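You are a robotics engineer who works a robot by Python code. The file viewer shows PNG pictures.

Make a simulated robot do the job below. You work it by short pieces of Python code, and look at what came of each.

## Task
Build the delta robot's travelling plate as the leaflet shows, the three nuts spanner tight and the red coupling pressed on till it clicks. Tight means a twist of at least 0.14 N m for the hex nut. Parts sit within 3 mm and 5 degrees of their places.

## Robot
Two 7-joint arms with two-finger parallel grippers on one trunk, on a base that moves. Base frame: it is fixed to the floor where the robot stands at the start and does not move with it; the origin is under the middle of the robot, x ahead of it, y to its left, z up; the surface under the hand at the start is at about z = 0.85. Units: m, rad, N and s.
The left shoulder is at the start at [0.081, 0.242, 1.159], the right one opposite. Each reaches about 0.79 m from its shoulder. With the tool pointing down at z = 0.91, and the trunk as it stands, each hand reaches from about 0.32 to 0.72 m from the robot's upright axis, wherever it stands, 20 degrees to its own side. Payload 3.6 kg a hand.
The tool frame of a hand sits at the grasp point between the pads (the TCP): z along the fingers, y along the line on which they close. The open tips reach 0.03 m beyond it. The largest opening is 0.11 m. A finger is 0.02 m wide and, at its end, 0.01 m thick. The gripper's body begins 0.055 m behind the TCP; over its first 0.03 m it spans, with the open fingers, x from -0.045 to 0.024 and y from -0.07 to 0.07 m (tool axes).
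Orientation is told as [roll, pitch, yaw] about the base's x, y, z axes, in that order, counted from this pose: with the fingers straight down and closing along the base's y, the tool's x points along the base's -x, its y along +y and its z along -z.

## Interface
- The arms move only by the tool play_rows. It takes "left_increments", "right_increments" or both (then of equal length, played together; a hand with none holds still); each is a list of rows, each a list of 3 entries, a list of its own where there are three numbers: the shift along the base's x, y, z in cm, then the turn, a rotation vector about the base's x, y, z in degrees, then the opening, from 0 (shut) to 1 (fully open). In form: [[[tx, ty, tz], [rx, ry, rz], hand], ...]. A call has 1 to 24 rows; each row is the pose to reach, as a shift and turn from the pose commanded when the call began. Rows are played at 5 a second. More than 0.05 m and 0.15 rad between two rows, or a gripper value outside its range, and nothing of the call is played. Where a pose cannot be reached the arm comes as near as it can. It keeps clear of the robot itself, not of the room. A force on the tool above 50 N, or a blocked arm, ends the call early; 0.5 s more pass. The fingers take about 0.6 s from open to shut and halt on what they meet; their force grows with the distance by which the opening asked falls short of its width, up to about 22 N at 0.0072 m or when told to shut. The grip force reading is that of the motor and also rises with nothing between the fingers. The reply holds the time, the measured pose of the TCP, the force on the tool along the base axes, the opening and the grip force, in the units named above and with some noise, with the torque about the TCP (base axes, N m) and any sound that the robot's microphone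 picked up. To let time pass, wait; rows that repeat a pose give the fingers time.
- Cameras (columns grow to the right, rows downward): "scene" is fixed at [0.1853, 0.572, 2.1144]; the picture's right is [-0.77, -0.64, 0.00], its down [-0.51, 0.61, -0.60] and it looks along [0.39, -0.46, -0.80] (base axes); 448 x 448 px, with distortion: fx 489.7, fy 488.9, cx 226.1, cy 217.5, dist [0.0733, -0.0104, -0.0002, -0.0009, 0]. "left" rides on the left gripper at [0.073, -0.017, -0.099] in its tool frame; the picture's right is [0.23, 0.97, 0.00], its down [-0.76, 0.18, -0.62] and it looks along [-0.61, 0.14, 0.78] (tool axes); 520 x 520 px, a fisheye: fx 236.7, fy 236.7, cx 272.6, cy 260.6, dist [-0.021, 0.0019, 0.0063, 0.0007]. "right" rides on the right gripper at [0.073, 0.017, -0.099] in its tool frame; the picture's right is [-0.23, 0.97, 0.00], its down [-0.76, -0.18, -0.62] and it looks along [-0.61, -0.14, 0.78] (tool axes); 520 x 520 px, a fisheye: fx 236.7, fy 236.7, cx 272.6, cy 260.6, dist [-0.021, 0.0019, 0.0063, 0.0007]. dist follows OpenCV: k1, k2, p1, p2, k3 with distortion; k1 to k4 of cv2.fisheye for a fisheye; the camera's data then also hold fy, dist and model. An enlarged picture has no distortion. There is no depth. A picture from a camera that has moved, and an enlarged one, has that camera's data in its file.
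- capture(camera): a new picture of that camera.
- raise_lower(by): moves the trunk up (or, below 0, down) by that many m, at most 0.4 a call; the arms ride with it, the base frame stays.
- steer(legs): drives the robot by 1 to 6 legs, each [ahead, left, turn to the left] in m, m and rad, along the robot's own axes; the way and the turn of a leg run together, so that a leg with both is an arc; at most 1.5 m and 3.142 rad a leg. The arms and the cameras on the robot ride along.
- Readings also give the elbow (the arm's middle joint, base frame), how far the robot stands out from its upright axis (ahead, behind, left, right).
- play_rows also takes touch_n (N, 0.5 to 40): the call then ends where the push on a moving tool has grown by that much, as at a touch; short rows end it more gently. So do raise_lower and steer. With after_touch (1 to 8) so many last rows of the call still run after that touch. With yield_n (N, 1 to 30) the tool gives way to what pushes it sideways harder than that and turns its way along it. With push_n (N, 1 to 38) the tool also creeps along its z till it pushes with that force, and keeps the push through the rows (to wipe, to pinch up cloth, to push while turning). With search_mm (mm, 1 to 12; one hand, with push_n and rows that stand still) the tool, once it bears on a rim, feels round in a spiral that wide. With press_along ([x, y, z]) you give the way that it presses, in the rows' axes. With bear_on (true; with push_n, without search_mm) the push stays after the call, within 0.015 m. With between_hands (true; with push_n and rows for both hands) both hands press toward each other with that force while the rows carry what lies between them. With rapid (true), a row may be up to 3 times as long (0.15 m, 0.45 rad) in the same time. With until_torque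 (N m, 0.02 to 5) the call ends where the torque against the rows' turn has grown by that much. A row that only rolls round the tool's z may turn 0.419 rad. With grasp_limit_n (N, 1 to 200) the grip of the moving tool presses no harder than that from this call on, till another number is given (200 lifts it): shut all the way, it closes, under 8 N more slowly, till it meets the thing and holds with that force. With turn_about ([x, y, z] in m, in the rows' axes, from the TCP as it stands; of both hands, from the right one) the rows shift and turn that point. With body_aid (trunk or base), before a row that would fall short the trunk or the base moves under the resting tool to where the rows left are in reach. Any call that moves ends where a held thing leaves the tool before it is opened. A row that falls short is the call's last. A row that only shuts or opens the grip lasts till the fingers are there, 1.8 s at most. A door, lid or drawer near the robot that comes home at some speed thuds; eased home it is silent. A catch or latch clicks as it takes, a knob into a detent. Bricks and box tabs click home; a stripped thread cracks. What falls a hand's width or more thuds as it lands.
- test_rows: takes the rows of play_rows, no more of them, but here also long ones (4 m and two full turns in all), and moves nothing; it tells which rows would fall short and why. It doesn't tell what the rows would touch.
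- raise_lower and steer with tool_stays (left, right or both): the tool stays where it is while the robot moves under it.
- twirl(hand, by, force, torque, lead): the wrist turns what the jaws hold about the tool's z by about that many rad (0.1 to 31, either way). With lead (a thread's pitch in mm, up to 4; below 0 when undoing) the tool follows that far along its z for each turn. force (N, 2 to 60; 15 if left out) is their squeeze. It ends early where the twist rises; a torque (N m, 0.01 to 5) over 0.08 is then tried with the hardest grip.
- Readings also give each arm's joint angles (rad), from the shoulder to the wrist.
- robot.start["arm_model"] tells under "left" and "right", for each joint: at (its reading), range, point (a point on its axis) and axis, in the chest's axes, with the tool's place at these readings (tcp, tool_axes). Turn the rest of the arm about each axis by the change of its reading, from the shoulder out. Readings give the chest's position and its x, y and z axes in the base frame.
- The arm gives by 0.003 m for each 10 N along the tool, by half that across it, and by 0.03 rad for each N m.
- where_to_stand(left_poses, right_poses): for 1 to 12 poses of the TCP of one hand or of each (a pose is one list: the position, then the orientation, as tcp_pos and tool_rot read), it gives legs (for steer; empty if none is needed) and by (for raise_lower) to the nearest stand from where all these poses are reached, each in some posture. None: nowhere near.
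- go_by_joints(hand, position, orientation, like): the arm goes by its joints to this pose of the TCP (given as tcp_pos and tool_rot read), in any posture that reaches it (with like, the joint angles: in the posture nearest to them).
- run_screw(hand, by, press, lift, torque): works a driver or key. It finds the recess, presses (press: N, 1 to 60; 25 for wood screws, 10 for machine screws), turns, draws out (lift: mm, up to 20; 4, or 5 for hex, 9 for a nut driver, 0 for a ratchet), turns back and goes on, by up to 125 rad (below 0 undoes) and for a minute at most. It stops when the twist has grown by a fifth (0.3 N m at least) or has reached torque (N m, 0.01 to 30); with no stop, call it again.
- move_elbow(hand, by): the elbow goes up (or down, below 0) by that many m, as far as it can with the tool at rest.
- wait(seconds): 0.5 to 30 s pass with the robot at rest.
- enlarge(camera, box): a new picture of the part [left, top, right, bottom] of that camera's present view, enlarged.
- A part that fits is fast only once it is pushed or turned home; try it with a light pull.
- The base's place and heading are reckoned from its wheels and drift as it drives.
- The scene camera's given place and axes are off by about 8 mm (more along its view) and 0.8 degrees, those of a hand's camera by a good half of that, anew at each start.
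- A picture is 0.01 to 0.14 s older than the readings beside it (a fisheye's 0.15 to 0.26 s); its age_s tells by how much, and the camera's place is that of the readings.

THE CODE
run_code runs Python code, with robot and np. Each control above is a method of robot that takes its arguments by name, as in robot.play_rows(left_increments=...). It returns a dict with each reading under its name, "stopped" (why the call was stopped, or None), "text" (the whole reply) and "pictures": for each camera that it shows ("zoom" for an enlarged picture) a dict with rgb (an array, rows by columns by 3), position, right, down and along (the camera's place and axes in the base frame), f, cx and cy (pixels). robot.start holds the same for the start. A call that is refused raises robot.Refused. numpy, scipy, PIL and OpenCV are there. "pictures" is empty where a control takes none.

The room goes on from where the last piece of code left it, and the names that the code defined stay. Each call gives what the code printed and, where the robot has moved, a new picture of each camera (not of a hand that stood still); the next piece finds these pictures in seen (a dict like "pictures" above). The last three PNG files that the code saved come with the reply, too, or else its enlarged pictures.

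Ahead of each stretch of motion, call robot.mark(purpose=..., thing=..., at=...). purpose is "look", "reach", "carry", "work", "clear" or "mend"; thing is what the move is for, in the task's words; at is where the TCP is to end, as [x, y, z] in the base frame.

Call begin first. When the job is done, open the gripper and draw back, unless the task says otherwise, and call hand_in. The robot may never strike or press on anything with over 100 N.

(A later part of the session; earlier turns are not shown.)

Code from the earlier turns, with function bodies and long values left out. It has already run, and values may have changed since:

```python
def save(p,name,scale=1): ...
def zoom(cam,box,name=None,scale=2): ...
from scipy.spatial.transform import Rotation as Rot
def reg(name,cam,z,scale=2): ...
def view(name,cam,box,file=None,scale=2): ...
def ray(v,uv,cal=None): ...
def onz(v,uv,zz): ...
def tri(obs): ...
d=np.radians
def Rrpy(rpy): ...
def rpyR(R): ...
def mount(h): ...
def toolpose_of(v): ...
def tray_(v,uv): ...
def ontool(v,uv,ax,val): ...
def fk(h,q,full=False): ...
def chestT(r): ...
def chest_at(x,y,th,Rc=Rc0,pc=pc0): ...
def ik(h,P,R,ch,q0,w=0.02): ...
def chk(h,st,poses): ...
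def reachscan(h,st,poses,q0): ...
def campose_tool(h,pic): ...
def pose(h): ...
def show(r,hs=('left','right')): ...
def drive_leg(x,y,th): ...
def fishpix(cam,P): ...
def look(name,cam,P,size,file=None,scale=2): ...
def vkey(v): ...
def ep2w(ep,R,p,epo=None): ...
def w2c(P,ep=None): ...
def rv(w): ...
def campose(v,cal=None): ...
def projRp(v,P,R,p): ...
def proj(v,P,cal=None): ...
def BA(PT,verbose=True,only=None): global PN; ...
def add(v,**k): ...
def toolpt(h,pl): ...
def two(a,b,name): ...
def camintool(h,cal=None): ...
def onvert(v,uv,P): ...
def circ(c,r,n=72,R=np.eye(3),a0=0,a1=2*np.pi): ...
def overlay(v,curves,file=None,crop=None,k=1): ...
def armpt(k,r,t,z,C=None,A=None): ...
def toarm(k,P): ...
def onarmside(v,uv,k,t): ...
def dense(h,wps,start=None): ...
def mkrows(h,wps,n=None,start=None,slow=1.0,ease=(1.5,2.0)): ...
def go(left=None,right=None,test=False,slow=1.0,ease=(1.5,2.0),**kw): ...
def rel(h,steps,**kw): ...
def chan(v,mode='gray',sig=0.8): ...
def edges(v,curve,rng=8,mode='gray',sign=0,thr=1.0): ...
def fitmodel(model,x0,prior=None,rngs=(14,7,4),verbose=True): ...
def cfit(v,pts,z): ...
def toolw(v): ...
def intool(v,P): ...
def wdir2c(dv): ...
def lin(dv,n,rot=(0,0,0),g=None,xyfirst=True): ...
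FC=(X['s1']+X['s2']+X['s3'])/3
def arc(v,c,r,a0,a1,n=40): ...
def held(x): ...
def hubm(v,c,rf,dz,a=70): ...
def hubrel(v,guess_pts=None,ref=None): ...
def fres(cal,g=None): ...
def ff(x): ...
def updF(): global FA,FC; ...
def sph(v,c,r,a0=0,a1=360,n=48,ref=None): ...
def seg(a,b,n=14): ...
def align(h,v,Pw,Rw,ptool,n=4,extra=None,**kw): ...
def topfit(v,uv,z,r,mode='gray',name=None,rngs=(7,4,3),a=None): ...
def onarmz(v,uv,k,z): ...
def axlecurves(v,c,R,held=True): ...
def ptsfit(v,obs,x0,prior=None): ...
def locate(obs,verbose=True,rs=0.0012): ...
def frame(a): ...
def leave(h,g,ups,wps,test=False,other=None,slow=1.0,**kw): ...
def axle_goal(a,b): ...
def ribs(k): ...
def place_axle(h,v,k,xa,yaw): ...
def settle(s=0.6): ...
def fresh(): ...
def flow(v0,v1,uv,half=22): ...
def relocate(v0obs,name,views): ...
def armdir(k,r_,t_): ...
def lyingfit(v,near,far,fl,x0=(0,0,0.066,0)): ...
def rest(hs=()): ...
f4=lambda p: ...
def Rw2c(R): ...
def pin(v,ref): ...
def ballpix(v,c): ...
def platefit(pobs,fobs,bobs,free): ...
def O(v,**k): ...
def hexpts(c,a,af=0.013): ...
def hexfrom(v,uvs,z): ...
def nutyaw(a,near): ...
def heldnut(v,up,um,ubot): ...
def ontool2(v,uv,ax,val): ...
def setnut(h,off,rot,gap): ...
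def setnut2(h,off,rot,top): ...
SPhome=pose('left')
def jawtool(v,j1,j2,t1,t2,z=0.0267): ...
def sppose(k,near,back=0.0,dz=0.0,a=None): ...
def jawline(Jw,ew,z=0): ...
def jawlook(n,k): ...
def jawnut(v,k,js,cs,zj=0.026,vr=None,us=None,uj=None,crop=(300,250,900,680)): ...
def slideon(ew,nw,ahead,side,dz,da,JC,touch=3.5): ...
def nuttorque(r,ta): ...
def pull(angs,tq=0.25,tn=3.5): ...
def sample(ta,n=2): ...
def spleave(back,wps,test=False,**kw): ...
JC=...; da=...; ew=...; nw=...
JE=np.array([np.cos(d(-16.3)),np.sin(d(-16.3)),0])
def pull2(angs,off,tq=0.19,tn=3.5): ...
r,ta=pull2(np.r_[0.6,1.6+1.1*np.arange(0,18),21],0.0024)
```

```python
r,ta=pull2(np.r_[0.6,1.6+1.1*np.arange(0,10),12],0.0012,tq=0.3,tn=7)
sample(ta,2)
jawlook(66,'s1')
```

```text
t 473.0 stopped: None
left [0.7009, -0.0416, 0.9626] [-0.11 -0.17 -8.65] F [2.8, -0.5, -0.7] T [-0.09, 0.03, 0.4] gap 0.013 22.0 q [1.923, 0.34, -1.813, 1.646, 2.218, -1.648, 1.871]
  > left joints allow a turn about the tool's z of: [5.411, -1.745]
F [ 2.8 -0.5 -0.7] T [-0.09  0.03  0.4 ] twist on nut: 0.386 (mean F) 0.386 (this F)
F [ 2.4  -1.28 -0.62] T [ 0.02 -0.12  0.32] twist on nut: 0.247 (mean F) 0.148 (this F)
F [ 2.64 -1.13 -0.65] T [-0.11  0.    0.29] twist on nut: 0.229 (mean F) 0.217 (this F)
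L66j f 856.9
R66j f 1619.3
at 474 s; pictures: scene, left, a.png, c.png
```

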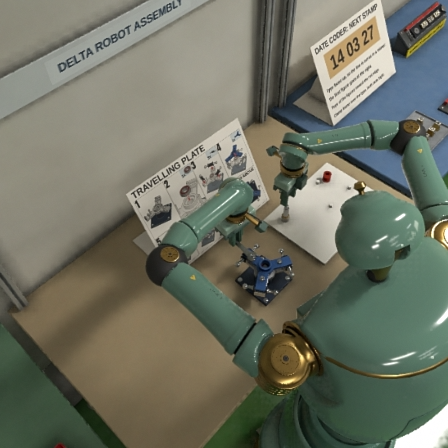

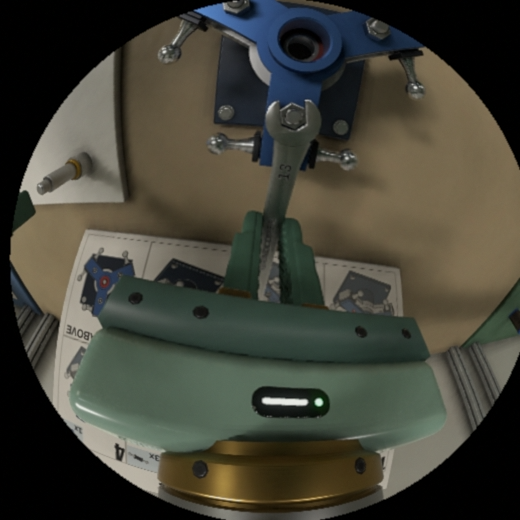

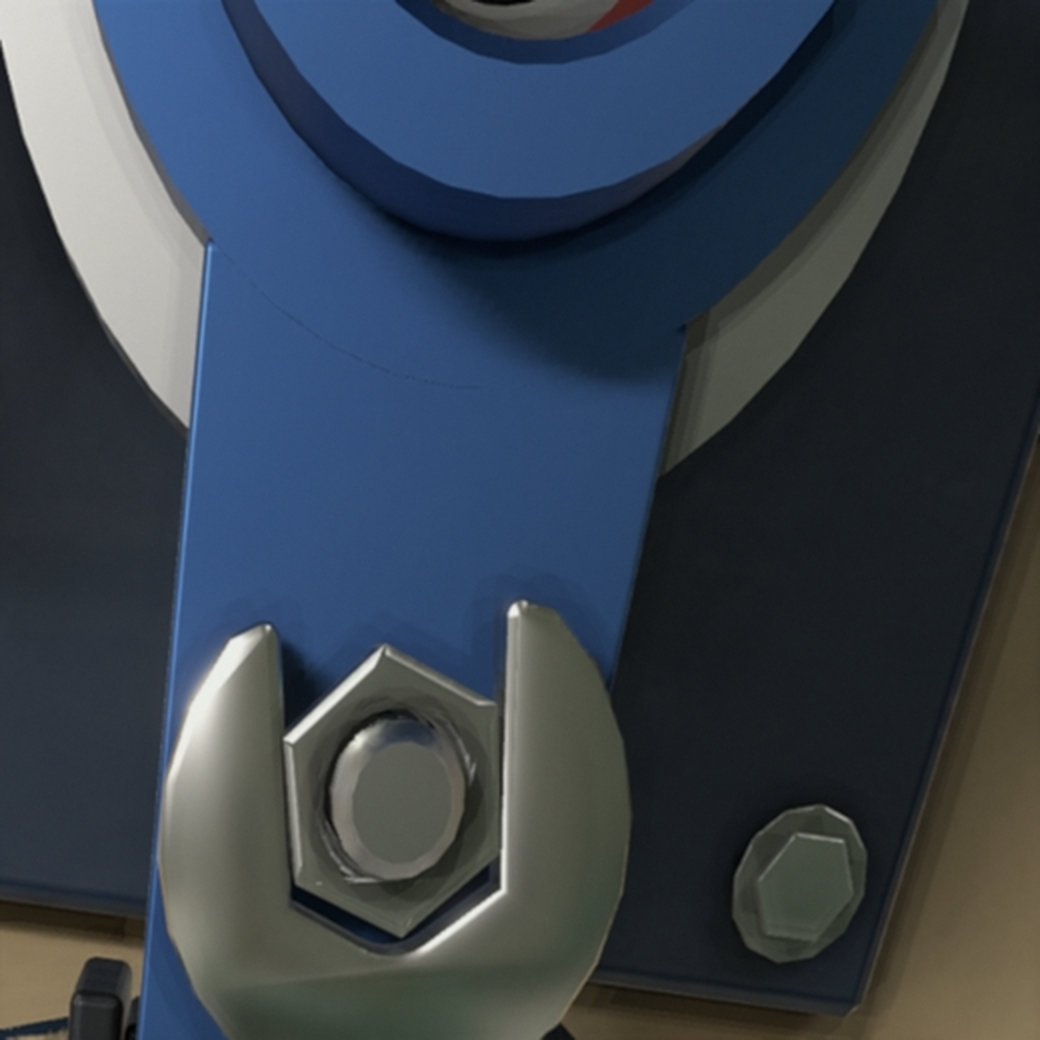

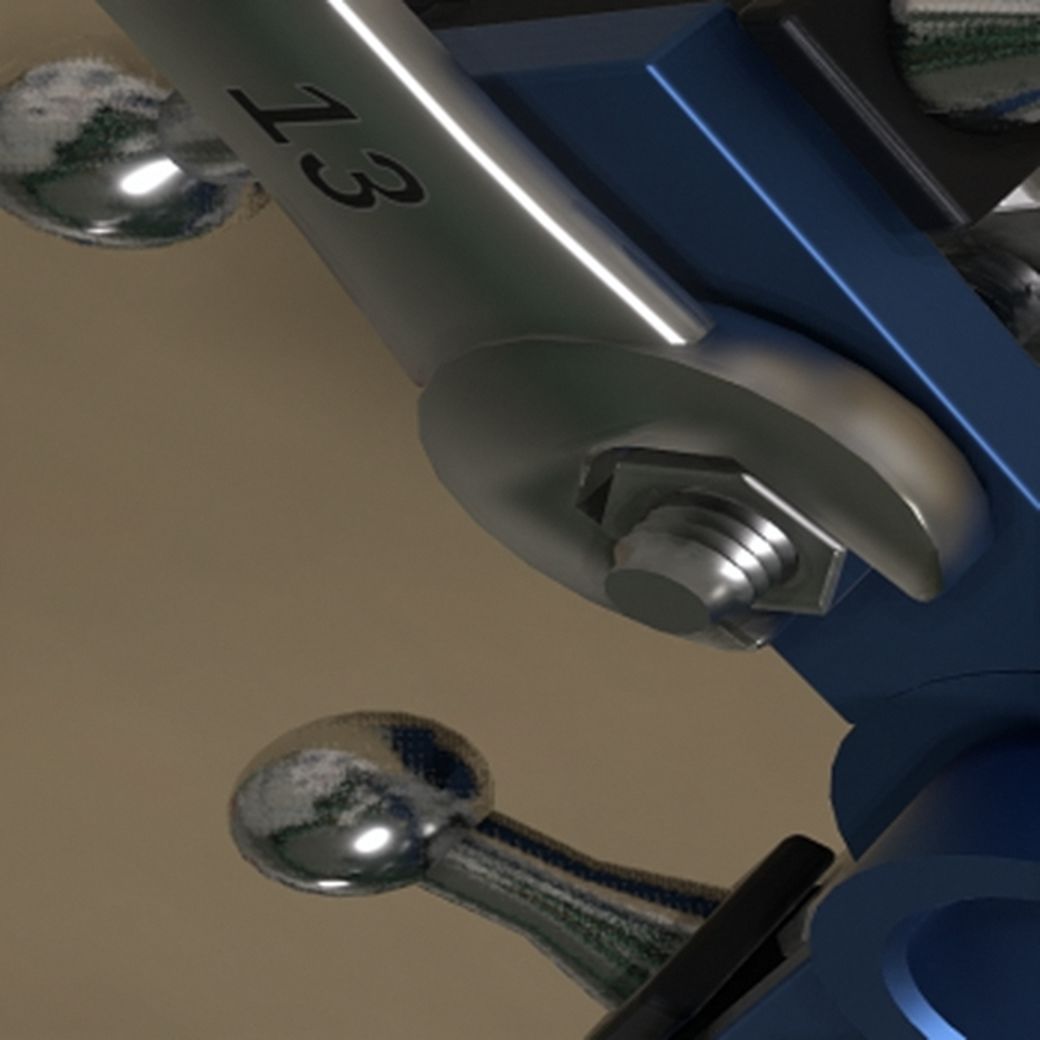

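```python
p,y,e=sppose('s2',-6,0.0168,0.0005); n_=np.array([-e[1],e[0],0]); print(n_)
Pb=w2c(p+n_*0.002)+[0.0007,-0.0005,0]; yc=y+0.5; print(Pb,yc)
WL=[([0.69,-0.048,0.984],[0,0,-5.5],None),([Pb[0]+0.004,Pb[1]+0.002,0.982],[0,0,yc],None),([Pb[0],Pb[1],0.977],[0,0,yc],None)]
robot.mark(purpose='work',thing='spanner on hex nut 3',at=[float(x) for x in w2c(sppose('s2',-6)[0])])
rows=spleave(4.2,WL,test=True); Rs,ps=pose('left')
```

```text
[ 0.1357 -0.9907  0.    ]
[ 0.6498 -0.0762  0.962 ] -8.0
9 every row is in reach
[[ 0.03  0.29  0.    0.    0.    2.31]
 [ 0.04  0.53 -0.    0.    0.    4.2 ]
 [ 0.19  0.56  0.1   0.    0.    4.2 ]
 [ 0.43  0.61  0.6   0.    0.    4.2 ]
 [ 0.53  0.63  1.5   0.    0.    4.2 ]
 [-0.9  -0.51  2.23  0.17  0.31  3.36]
 [-3.23 -2.24  2.17  0.17  0.31  1.65]
 [-4.73 -3.26  2.    0.17  0.3   0.79]
 [-5.05 -3.42  1.53  0.17  0.3   0.79]]
at 474 s; pictures: scene
```

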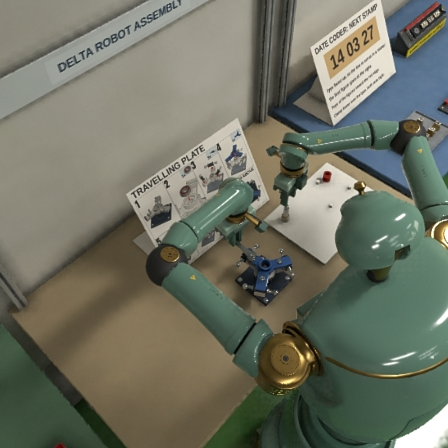

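```python
for z_ in (0.972,0.966,0.9628,0.9616,0.9616):
    x=[list(rows[8][0]),list(rows[8][1]),0.0]; x[0][2]=(z_-ps[2])*100; rows.append(x)
r=robot.play_rows(left_increments=rows); show(r,('left',))
jawlook(67,'s2')
```

```text
t 476.9 stopped: None
left [0.6501, -0.0766, 0.9624] [-0.06  0.63 -8.71] F [-0.6, -0.2, -0.9] T [-0.02, 0.01, 0.03] gap 0.0129 22.6 q [1.95, 0.229, -1.824, 1.7, 2.234, -1.606, 2.007]
  > left joints allow a turn about the tool's z of: [5.585, -1.745]
L67j f 856.9
R67j f 1939.8
at 477 s; pictures: scene, left, a.png, c.png
```

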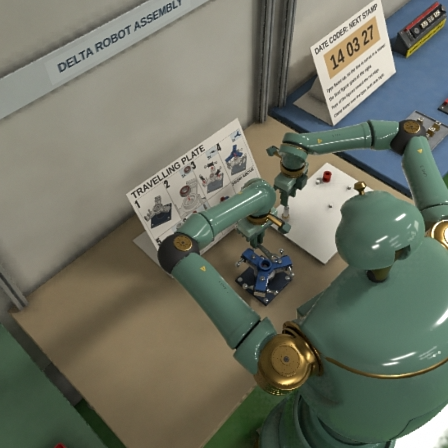

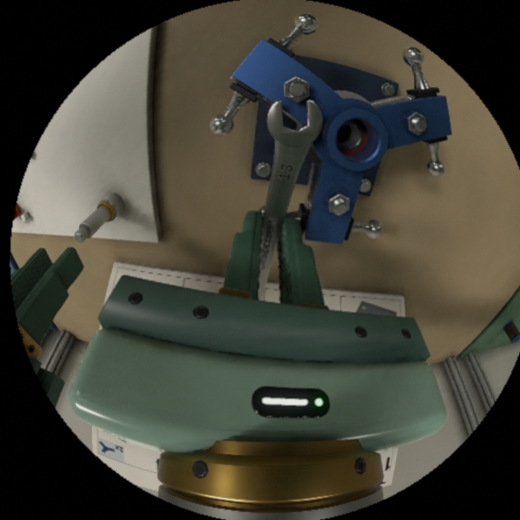

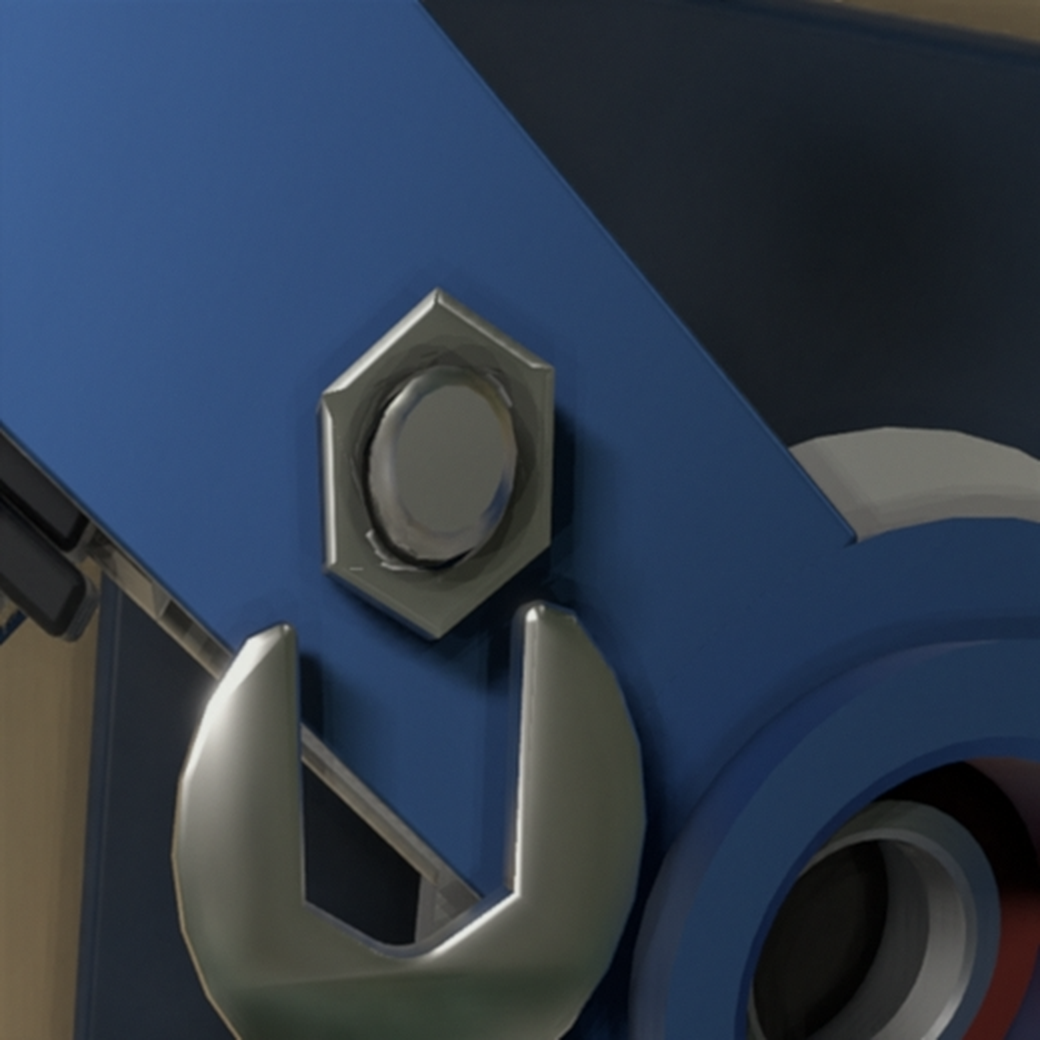

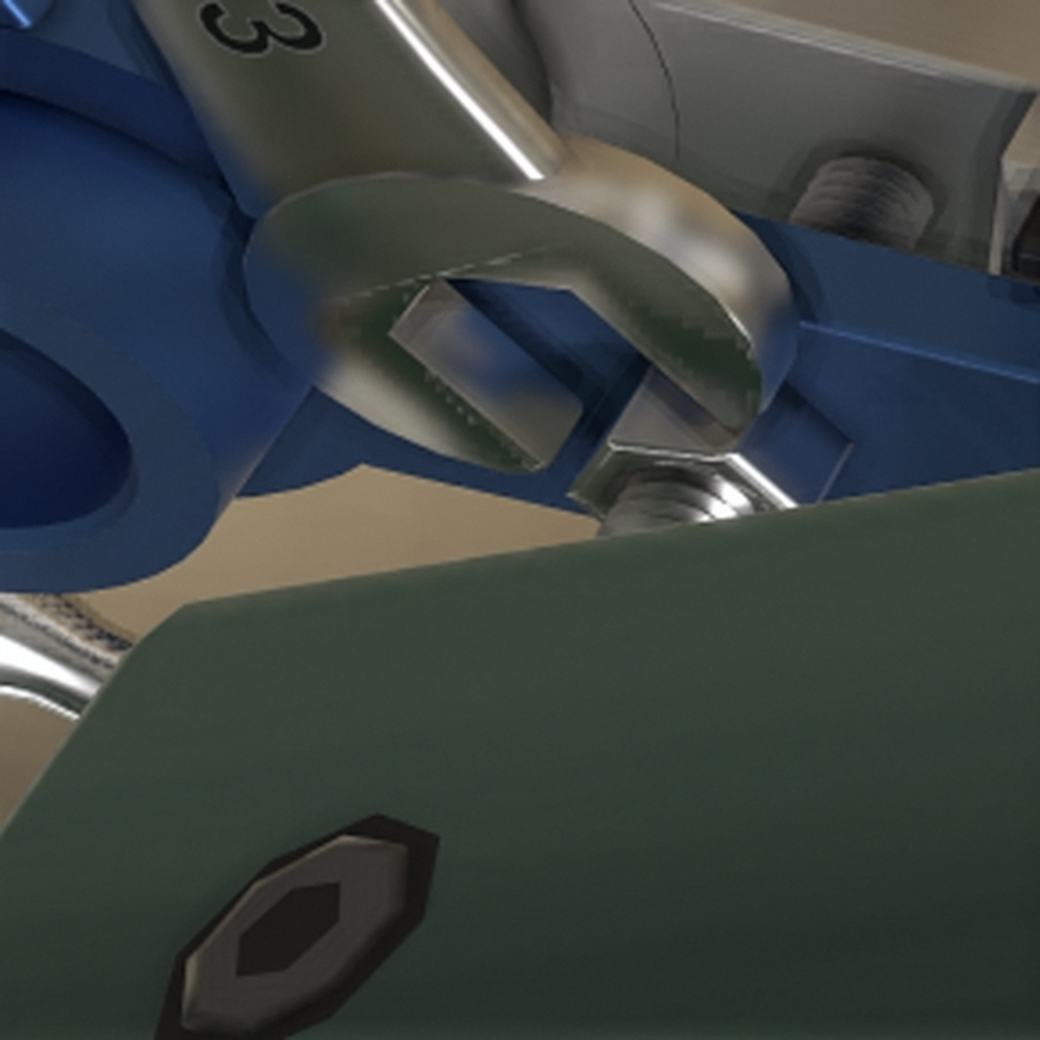

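```python
Jw,ew,nw,c,a,da,JC=jawnut('L67j','s2',[(305,903),(517,892),(298,648),(524,625)],[(438,287),(554,366),(551,543),(436,640),(324,570),(321,397)]); print(da,c)
cc,rc=cfit('L67j',[(665,990),(680,900),(730,790),(830,700),(940,652),(1030,640)],0.941); print(cc,rc)
cb,rb=cfit('L67j',[(631,1000),(640,915),(690,810),(760,730),(880,658)],0.929); print(cb,rb)
hd=np.array([onz('L67j',u,0.936) for u in [(600,648),(641,750),(647,830),(638,900),(610,970),(560,1035)]])
for x_,s_ in ((0,0),(0.001,0.0006),(0.002,0.0013),(0.003,0.0015),(0.005,0.0015)):
    print(x_,s_,np.min(np.linalg.norm((hd+ew*x_-nw*s_-cc)[:,:2],axis=1))-rc)
locate([('R67j',c+0*ew-0.0075*ew,(610,444))]); print('tri',tri([('L67j',(517,892)),('R67j',(391,333))]))
```

```text
width 0.01359292385206388 0.0134154085171044 dir -16.90984704529194 centre [ 0.0722 -0.0029  0.026 ]
jaw [ 0.572  -0.0717  0.9367] ahead 0.0165 side -0.0017  nut normal 38.43 jaw normal 37.66 af 0.0131
0.7711856855790842 [ 0.5555 -0.0722  0.9355]
[ 0.5771 -0.039   0.941 ] 0.01603970481251071
[ 0.5785 -0.0372  0.929 ] 0.017243221813917815
0 0 0.0014791542671202564
0.001 0.0006 0.0011755739672032334
0.002 0.0013 0.0008538379125790432
0.003 0.0015 0.001067123603119259
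0.005 0.0015 0.0018462190402829537
PN [ 2.1  1.2 -0.9] [ 0. -0. -0.] res [-0. -0.]
tri [ 0.5753 -0.0642  0.9355]
at 477 s; pictures: none, as the robot has not moved
```

```python
JE=np.array([np.cos(d(-16.9)),np.sin(d(-16.9)),0])
Rs,ps=pose('left'); ta=(Rs@JC).tolist()
path=[(0.0006,0.0005),(0.0012,0.0011),(0.0017,0.0016),(0.0024,0.0017),(0.0035,0.0017),(0.0055,0.0017),(0.008,0.0017),(0.011,0.0017),(0.0135,0.0017),(0.015,0.0017),(0.0157,0.0017)]
r=rel('left',[(wdir2c(ew*x_-nw*s_),[0,0,0.77*min(1,(i+1)/3)],None) for i,(x_,s_) in enumerate(path)],touch_n=3.5,turn_about=ta)
jawlook(68,'s2')
```

```text
t 479.5 stopped: None
left [0.6364, -0.077, 0.9629] [ 0.06  0.57 -7.51] F [0.4, -0.5, -0.6] T [0.01, 0.0, 0.02] gap 0.0129 22.0 q [1.963, 0.225, -1.833, 1.752, 2.227, -1.585, 2.068]
  > left joints allow a turn about the tool's z of: [5.76, -1.571]
L68j f 856.9
R68j f 1939.8
at 479 s; pictures: scene, left, a.png, c.png
```

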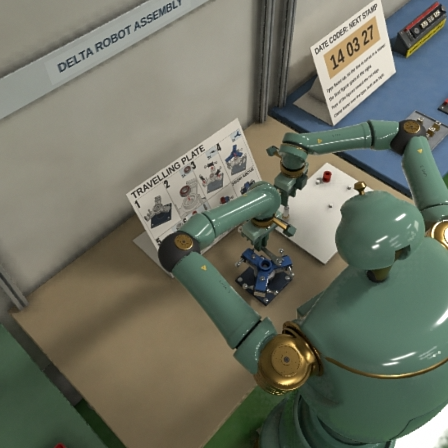

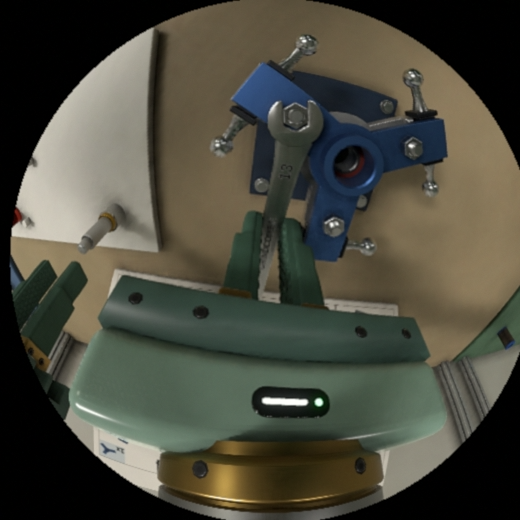

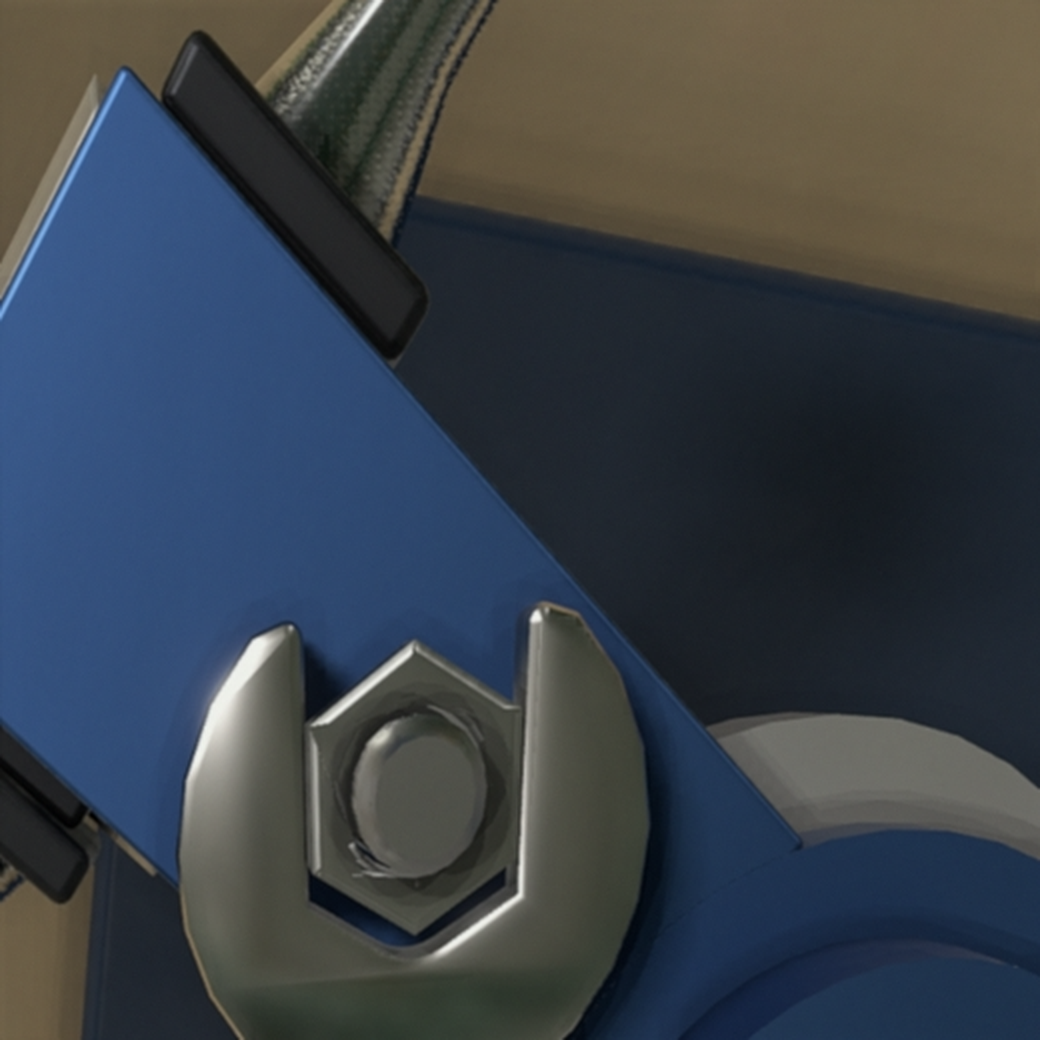

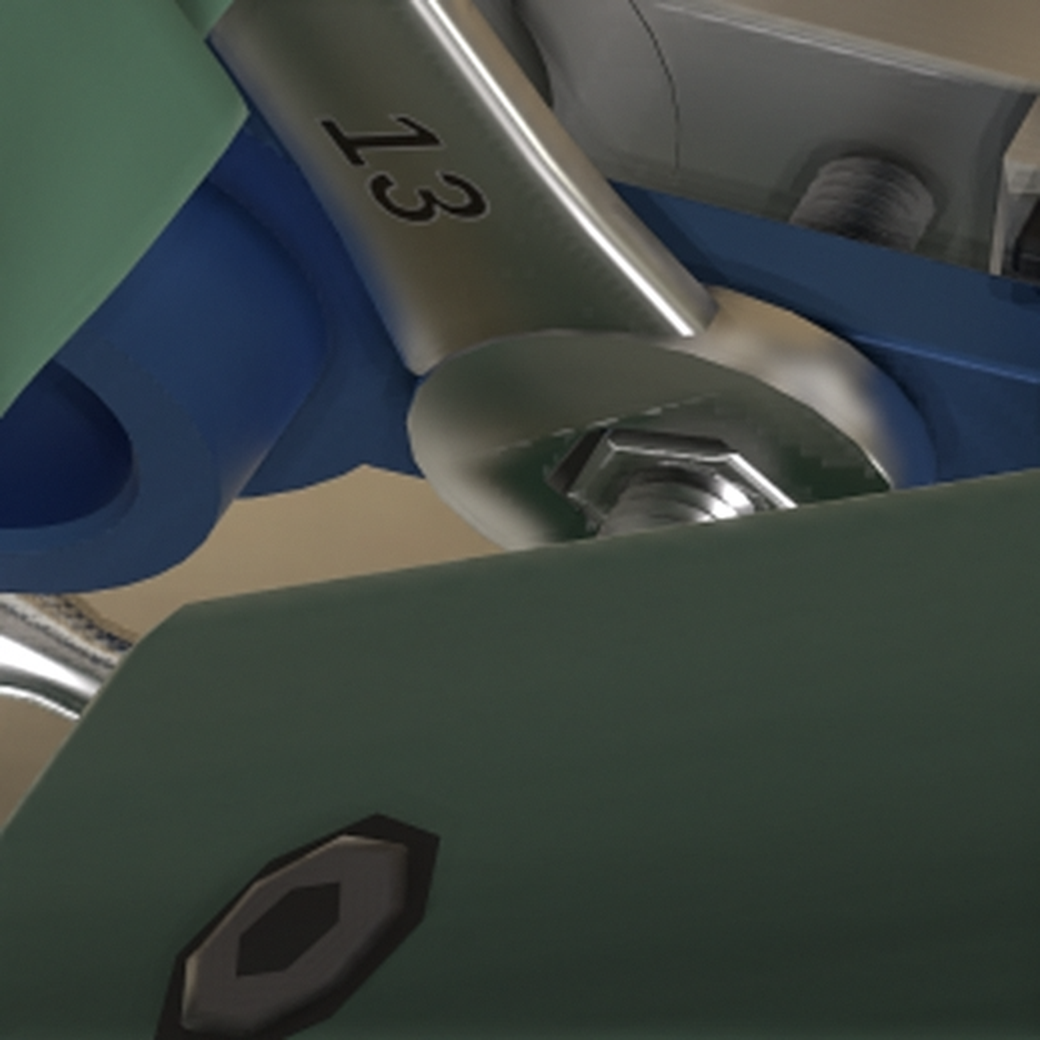

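```python
Rs,ps=pose('left'); ta=Rs@(JC+JE*0.0015)
rows=[]
for a_ in (10,22,30):
    Rb=Rot.from_rotvec([0,0,-d(a_)]).as_matrix(); rows.append([((ta-Rb@ta)*100).tolist(),[0,0,-a_],0.0])
t=robot.test_rows(left_increments=rows)['text']; print(t)
if 'every row' in t:
    r,ta=pull2(np.r_[0.6,1.7+1.2*np.arange(0,17),21.6,22],0.0015,tq=0.38,tn=7)
    sample(ta,2)
    jawlook(69,'s2')
```

```text
every row is in reach
t 484.2 stopped: None
left [0.6259, -0.1023, 0.9615] [  0.17   0.52 -29.28] F [-0.4, 2.3, 1.9] T [0.07, 0.08, 0.18] gap 0.0129 22.0 q [1.908, 0.147, -1.768, 1.676, 2.227, -1.667, 1.747]
  > left joints allow a turn about the tool's z of: [5.411, -1.92]
F [-0.4  2.3  1.9] T [0.07 0.08 0.18] twist on nut: 0.318 (mean F) 0.318 (this F)
F [0.11 2.02 0.47] T [0.12 0.1  0.1 ] twist on nut: 0.237 (mean F) 0.272 (this F)
F [0.22 1.65 0.92] T [0.02 0.13 0.11] twist on nut: 0.226 (mean F) 0.219 (this F)
L69j f 856.9
R69j f 1939.8
at 485 s; pictures: scene, left, a.png, c.png
```

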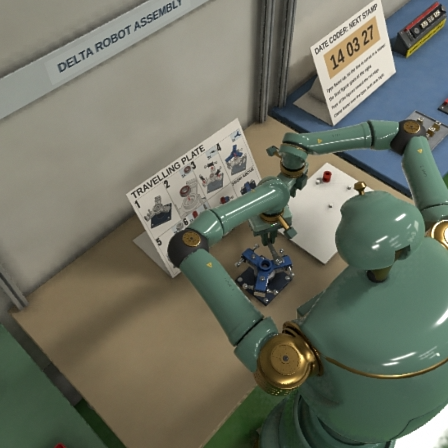

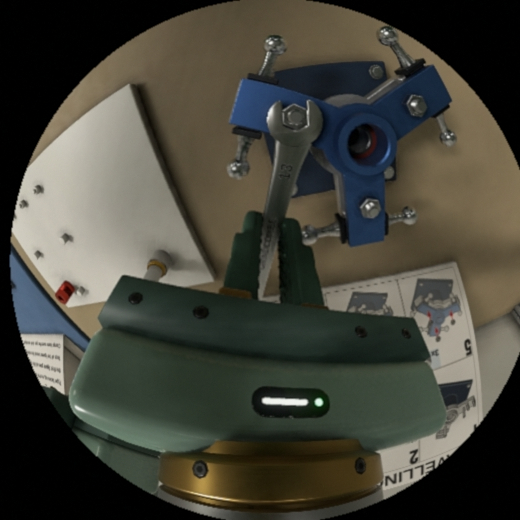

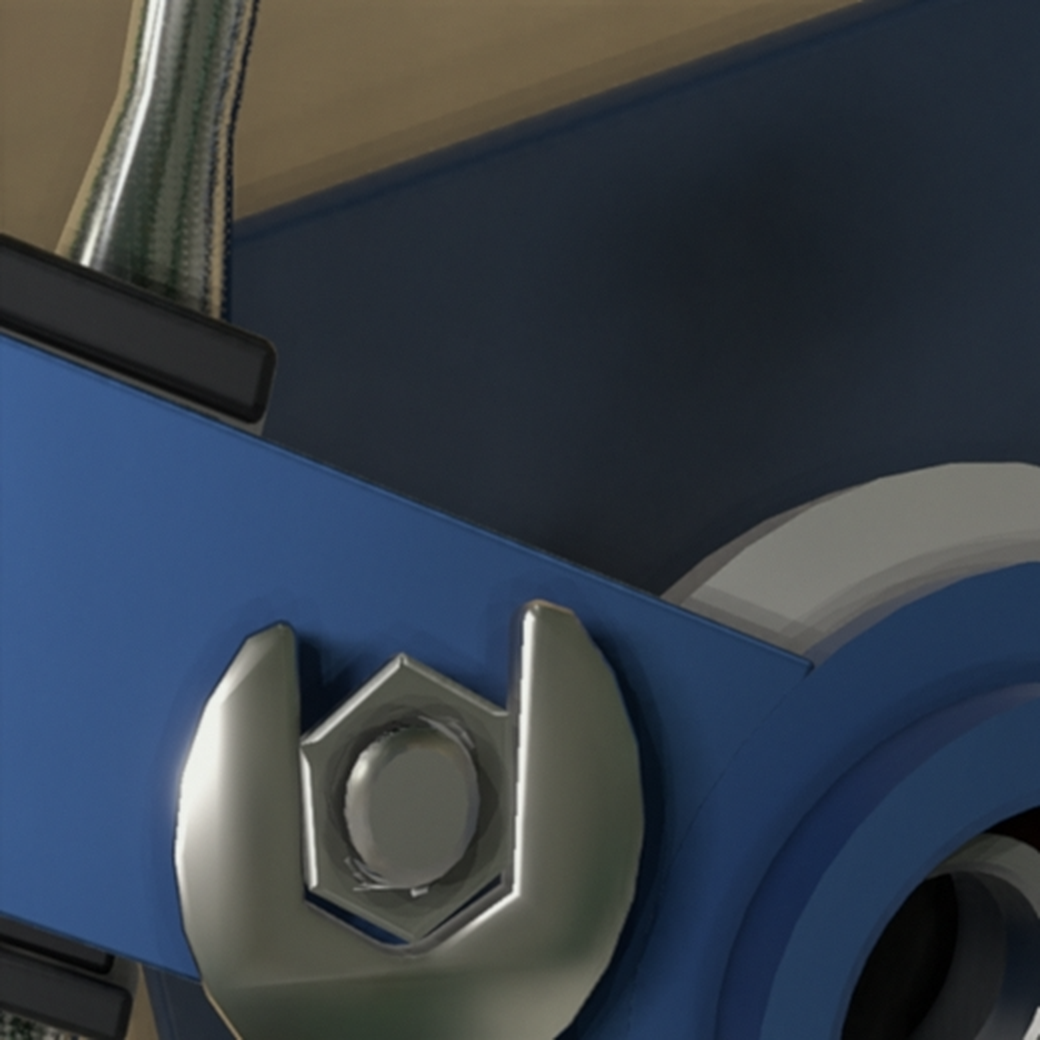

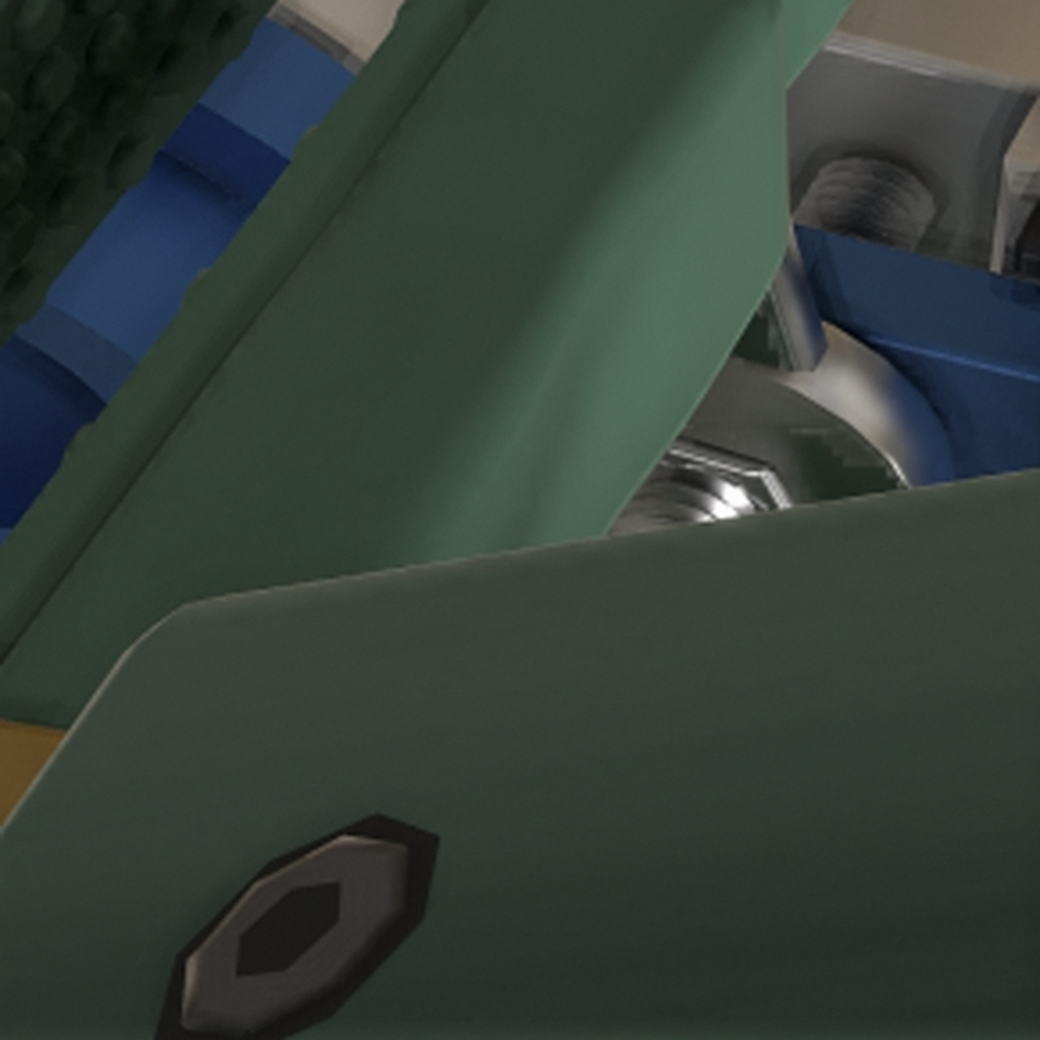

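```python
Rh,ph=SPhome; print(ph,np.degrees(rpyR(Rh)))
WL=[([0.64,-0.05,1.0],[0,0,-27],None),([0.67,0.10,1.005],[0,0,-35],None),([0.76,0.28,0.985],[0,0,-62],None),([0.85,0.382,0.935],[0,0,-83],None),([ph[0],ph[1],0.893],[0,0,-85.6],None)]
rows=spleave(3.8,WL,test=True)
```

```text
[0.8656 0.3936 0.8807] [ -0.1766  -0.1    -85.6131]
22 every row is in reach
[[  0.12   0.24   0.     0.     0.     2.09]
 [  0.21   0.44   0.     0.     0.     3.8 ]
 [  0.36   0.42   0.1    0.     0.     3.8 ]
 [  0.6    0.38   0.6    0.     0.     3.8 ]
 [  0.7    0.36   1.5    0.     0.     3.8 ]
 [  0.91   2.47   2.98  -0.33  -0.36   3.42]
 [  1.43   6.22   3.89  -0.49  -0.53   2.26]
 [  2.06  10.09   4.11  -0.5   -0.53   0.66]
 [  2.79  13.95   4.23  -0.51  -0.52  -1.31]
 [  3.65  17.79   4.3   -0.52  -0.51  -3.66]
 [  4.7   21.58   4.3   -0.53  -0.49  -6.58]
 [  6.1   25.25   4.11  -0.55  -0.47 -10.85]
 [  7.75  28.8    3.79  -0.57  -0.45 -16.04]
 [  9.59  32.24   3.35  -0.6   -0.42 -21.73]
 [ 11.57  35.6    2.82  -0.62  -0.39 -27.65]
 [ 13.71  38.83   2.18  -0.64  -0.36 -33.51]
 [ 16.06  41.86   1.3   -0.66  -0.33 -39.39]
 [ 18.53  44.68   0.14  -0.68  -0.3  -45.25]
 [ 21.03  47.28  -1.42  -0.7   -0.26 -50.87]
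 [ 23.02  49.02  -3.97  -0.72  -0.24 -54.71]
 [ 23.75  49.55  -6.12  -0.72  -0.23 -55.92]
 [ 23.85  49.59  -6.89  -0.72  -0.23 -56.01]]
at 485 s; pictures: scene
```

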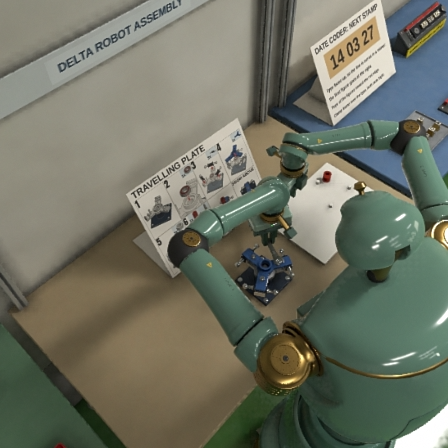

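```python
robot.mark(purpose='carry',thing='spanner',at=[float(x) for x in ph])
r=robot.play_rows(left_increments=rows); show(r,('left',))
Rs,ps=pose('left'); dz=ph[2]-ps[2]; print(dz)
if r['stopped'] is None and abs(dz+0.012)<0.004:
    r=rel('left',[([0,0,z_],[0,0,0],None) for z_ in (dz*0.35,dz*0.7,dz+0.0018,dz+0.0008,dz,dz-0.0007)],touch_n=2)
    Rs,ps=pose('left')
    look('L70j','left',ps+Rs@[0.06,-0.003,0.03],130,'a.png')
    look('S70','scene',[0.862,0.385,0.853],64,'b.png')
```

```text
t 490.0 stopped: None
left [0.8645, 0.3911, 0.8935] [ -0.23  -0.29 -86.06] F [0.3, -0.1, -1.1] T [0.03, -0.01, 0.01] gap 0.0129 22.0 q [1.532, 1.054, -1.484, 1.086, 2.059, -1.73, -0.682]
  > left joints allow a turn about the tool's z of: [2.269, -3.84]
-0.01003779526366988
t 491.4 stopped: None
left [0.8646, 0.3915, 0.8825] [ -0.17  -0.34 -85.77] F [-0.7, -0.4, -0.7] T [-0.04, 0.0, 0.0] gap 0.0129 22.4 q [1.51, 1.047, -1.482, 1.073, 2.046, -1.7, -0.7]
  > left joints allow a turn about the tool's z of: [2.269, -3.84]
L70j f 585.5
S70 f 3449.7
at 491 s; pictures: scene, left, a.png, b.png
```

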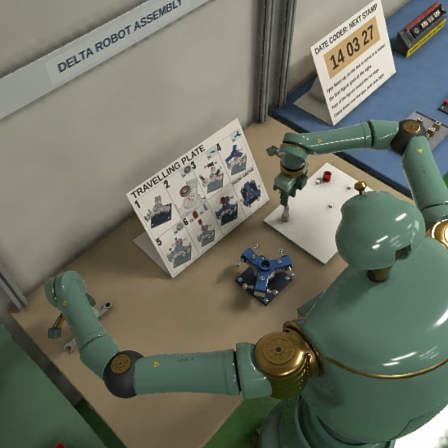

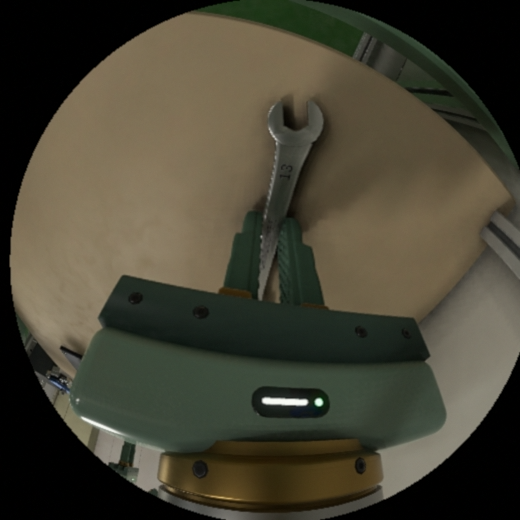

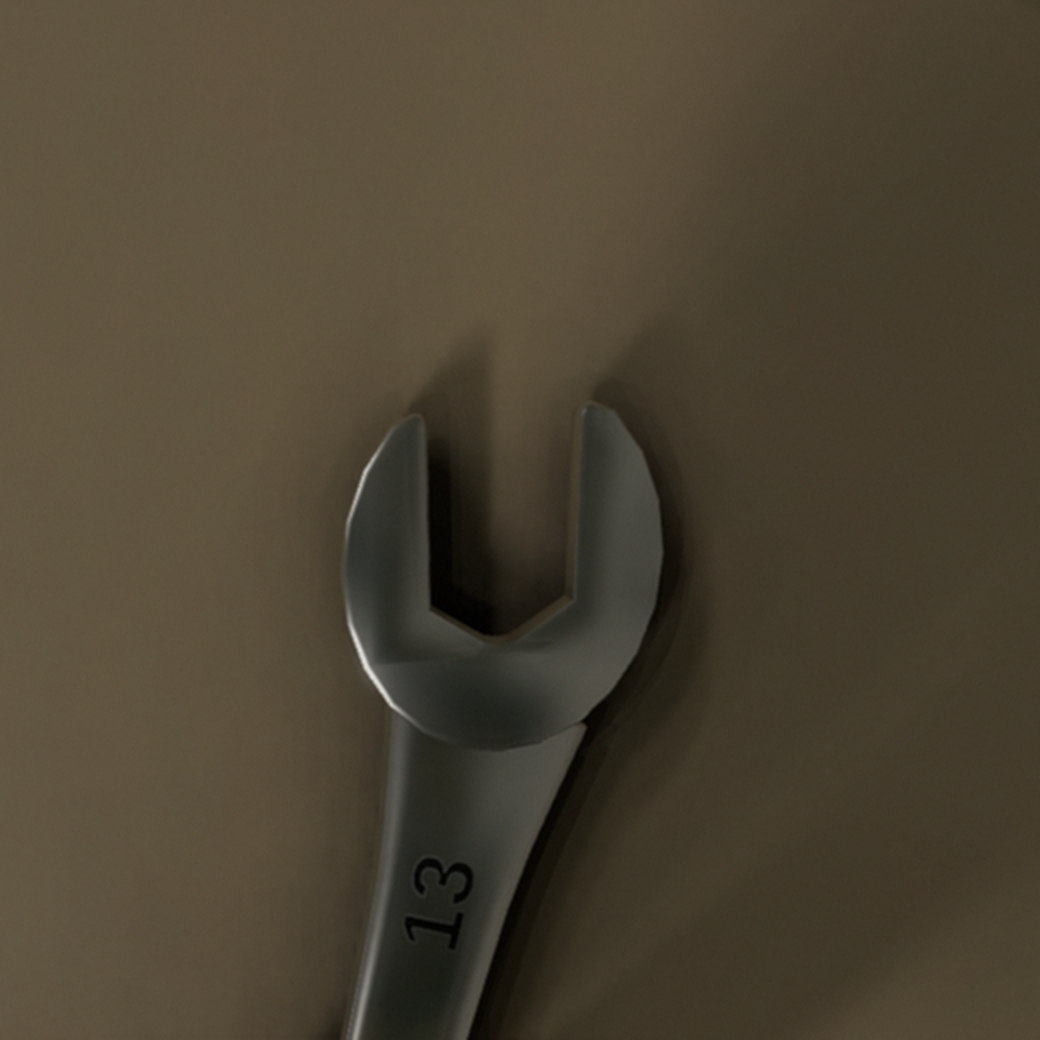

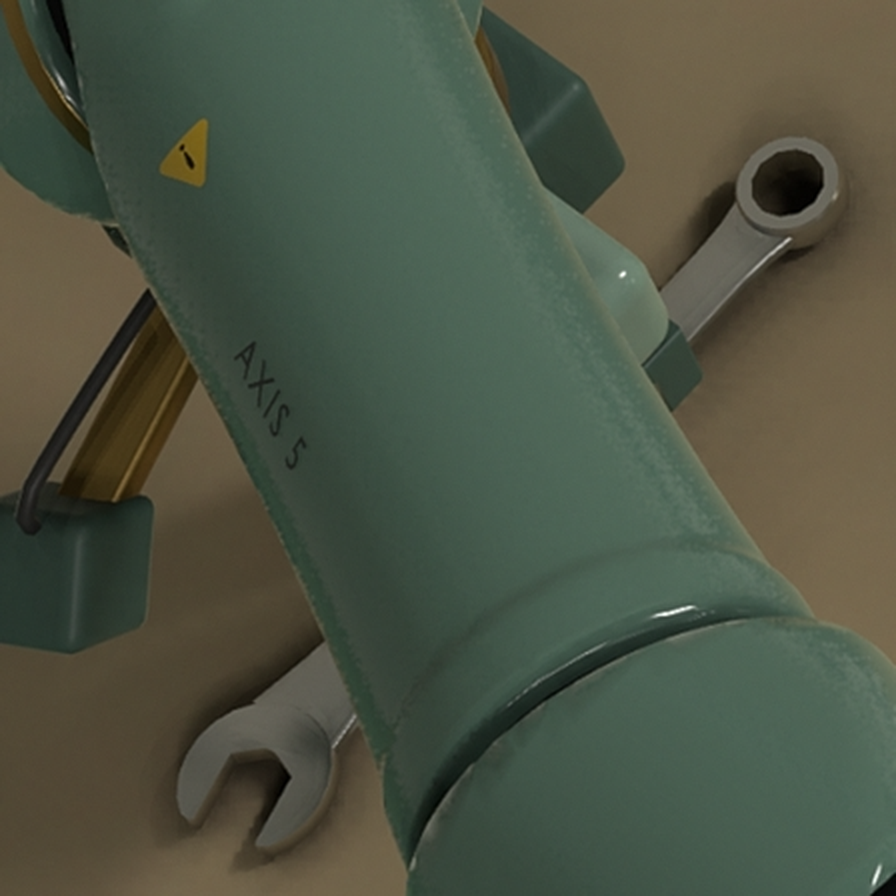

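```python
r=rel('left',[([0,0,z_],[0,0,0],None) for z_ in (-0.0008,-0.0015,-0.002)],touch_n=2)
look('R71s','right',w2c([0.6557,-0.2533,0.90]),80,'a.png')
look('R71c','right',w2c([0.648,-0.47,0.878]),56,'b.png')
look('R71f','right',w2c(np.r_[FC[:2],0.93]),110,'c.png')
```

```text
t 492.2 stopped: None
left [0.8645, 0.3932, 0.8807] [ -0.11  -0.06 -85.89] F [1.2, 0.9, 0.2] T [0.11, -0.02, -0.02] gap 0.0129 22.4 q [1.508, 1.047, -1.482, 1.075, 2.04, -1.696, -0.698]
  > left joints allow a turn about the tool's z of: [2.269, -3.84]
R71s f 1357.6
R71c f 742.5
R71f f 552.1
at 492 s; pictures: scene, a.png, b.png, c.png
```

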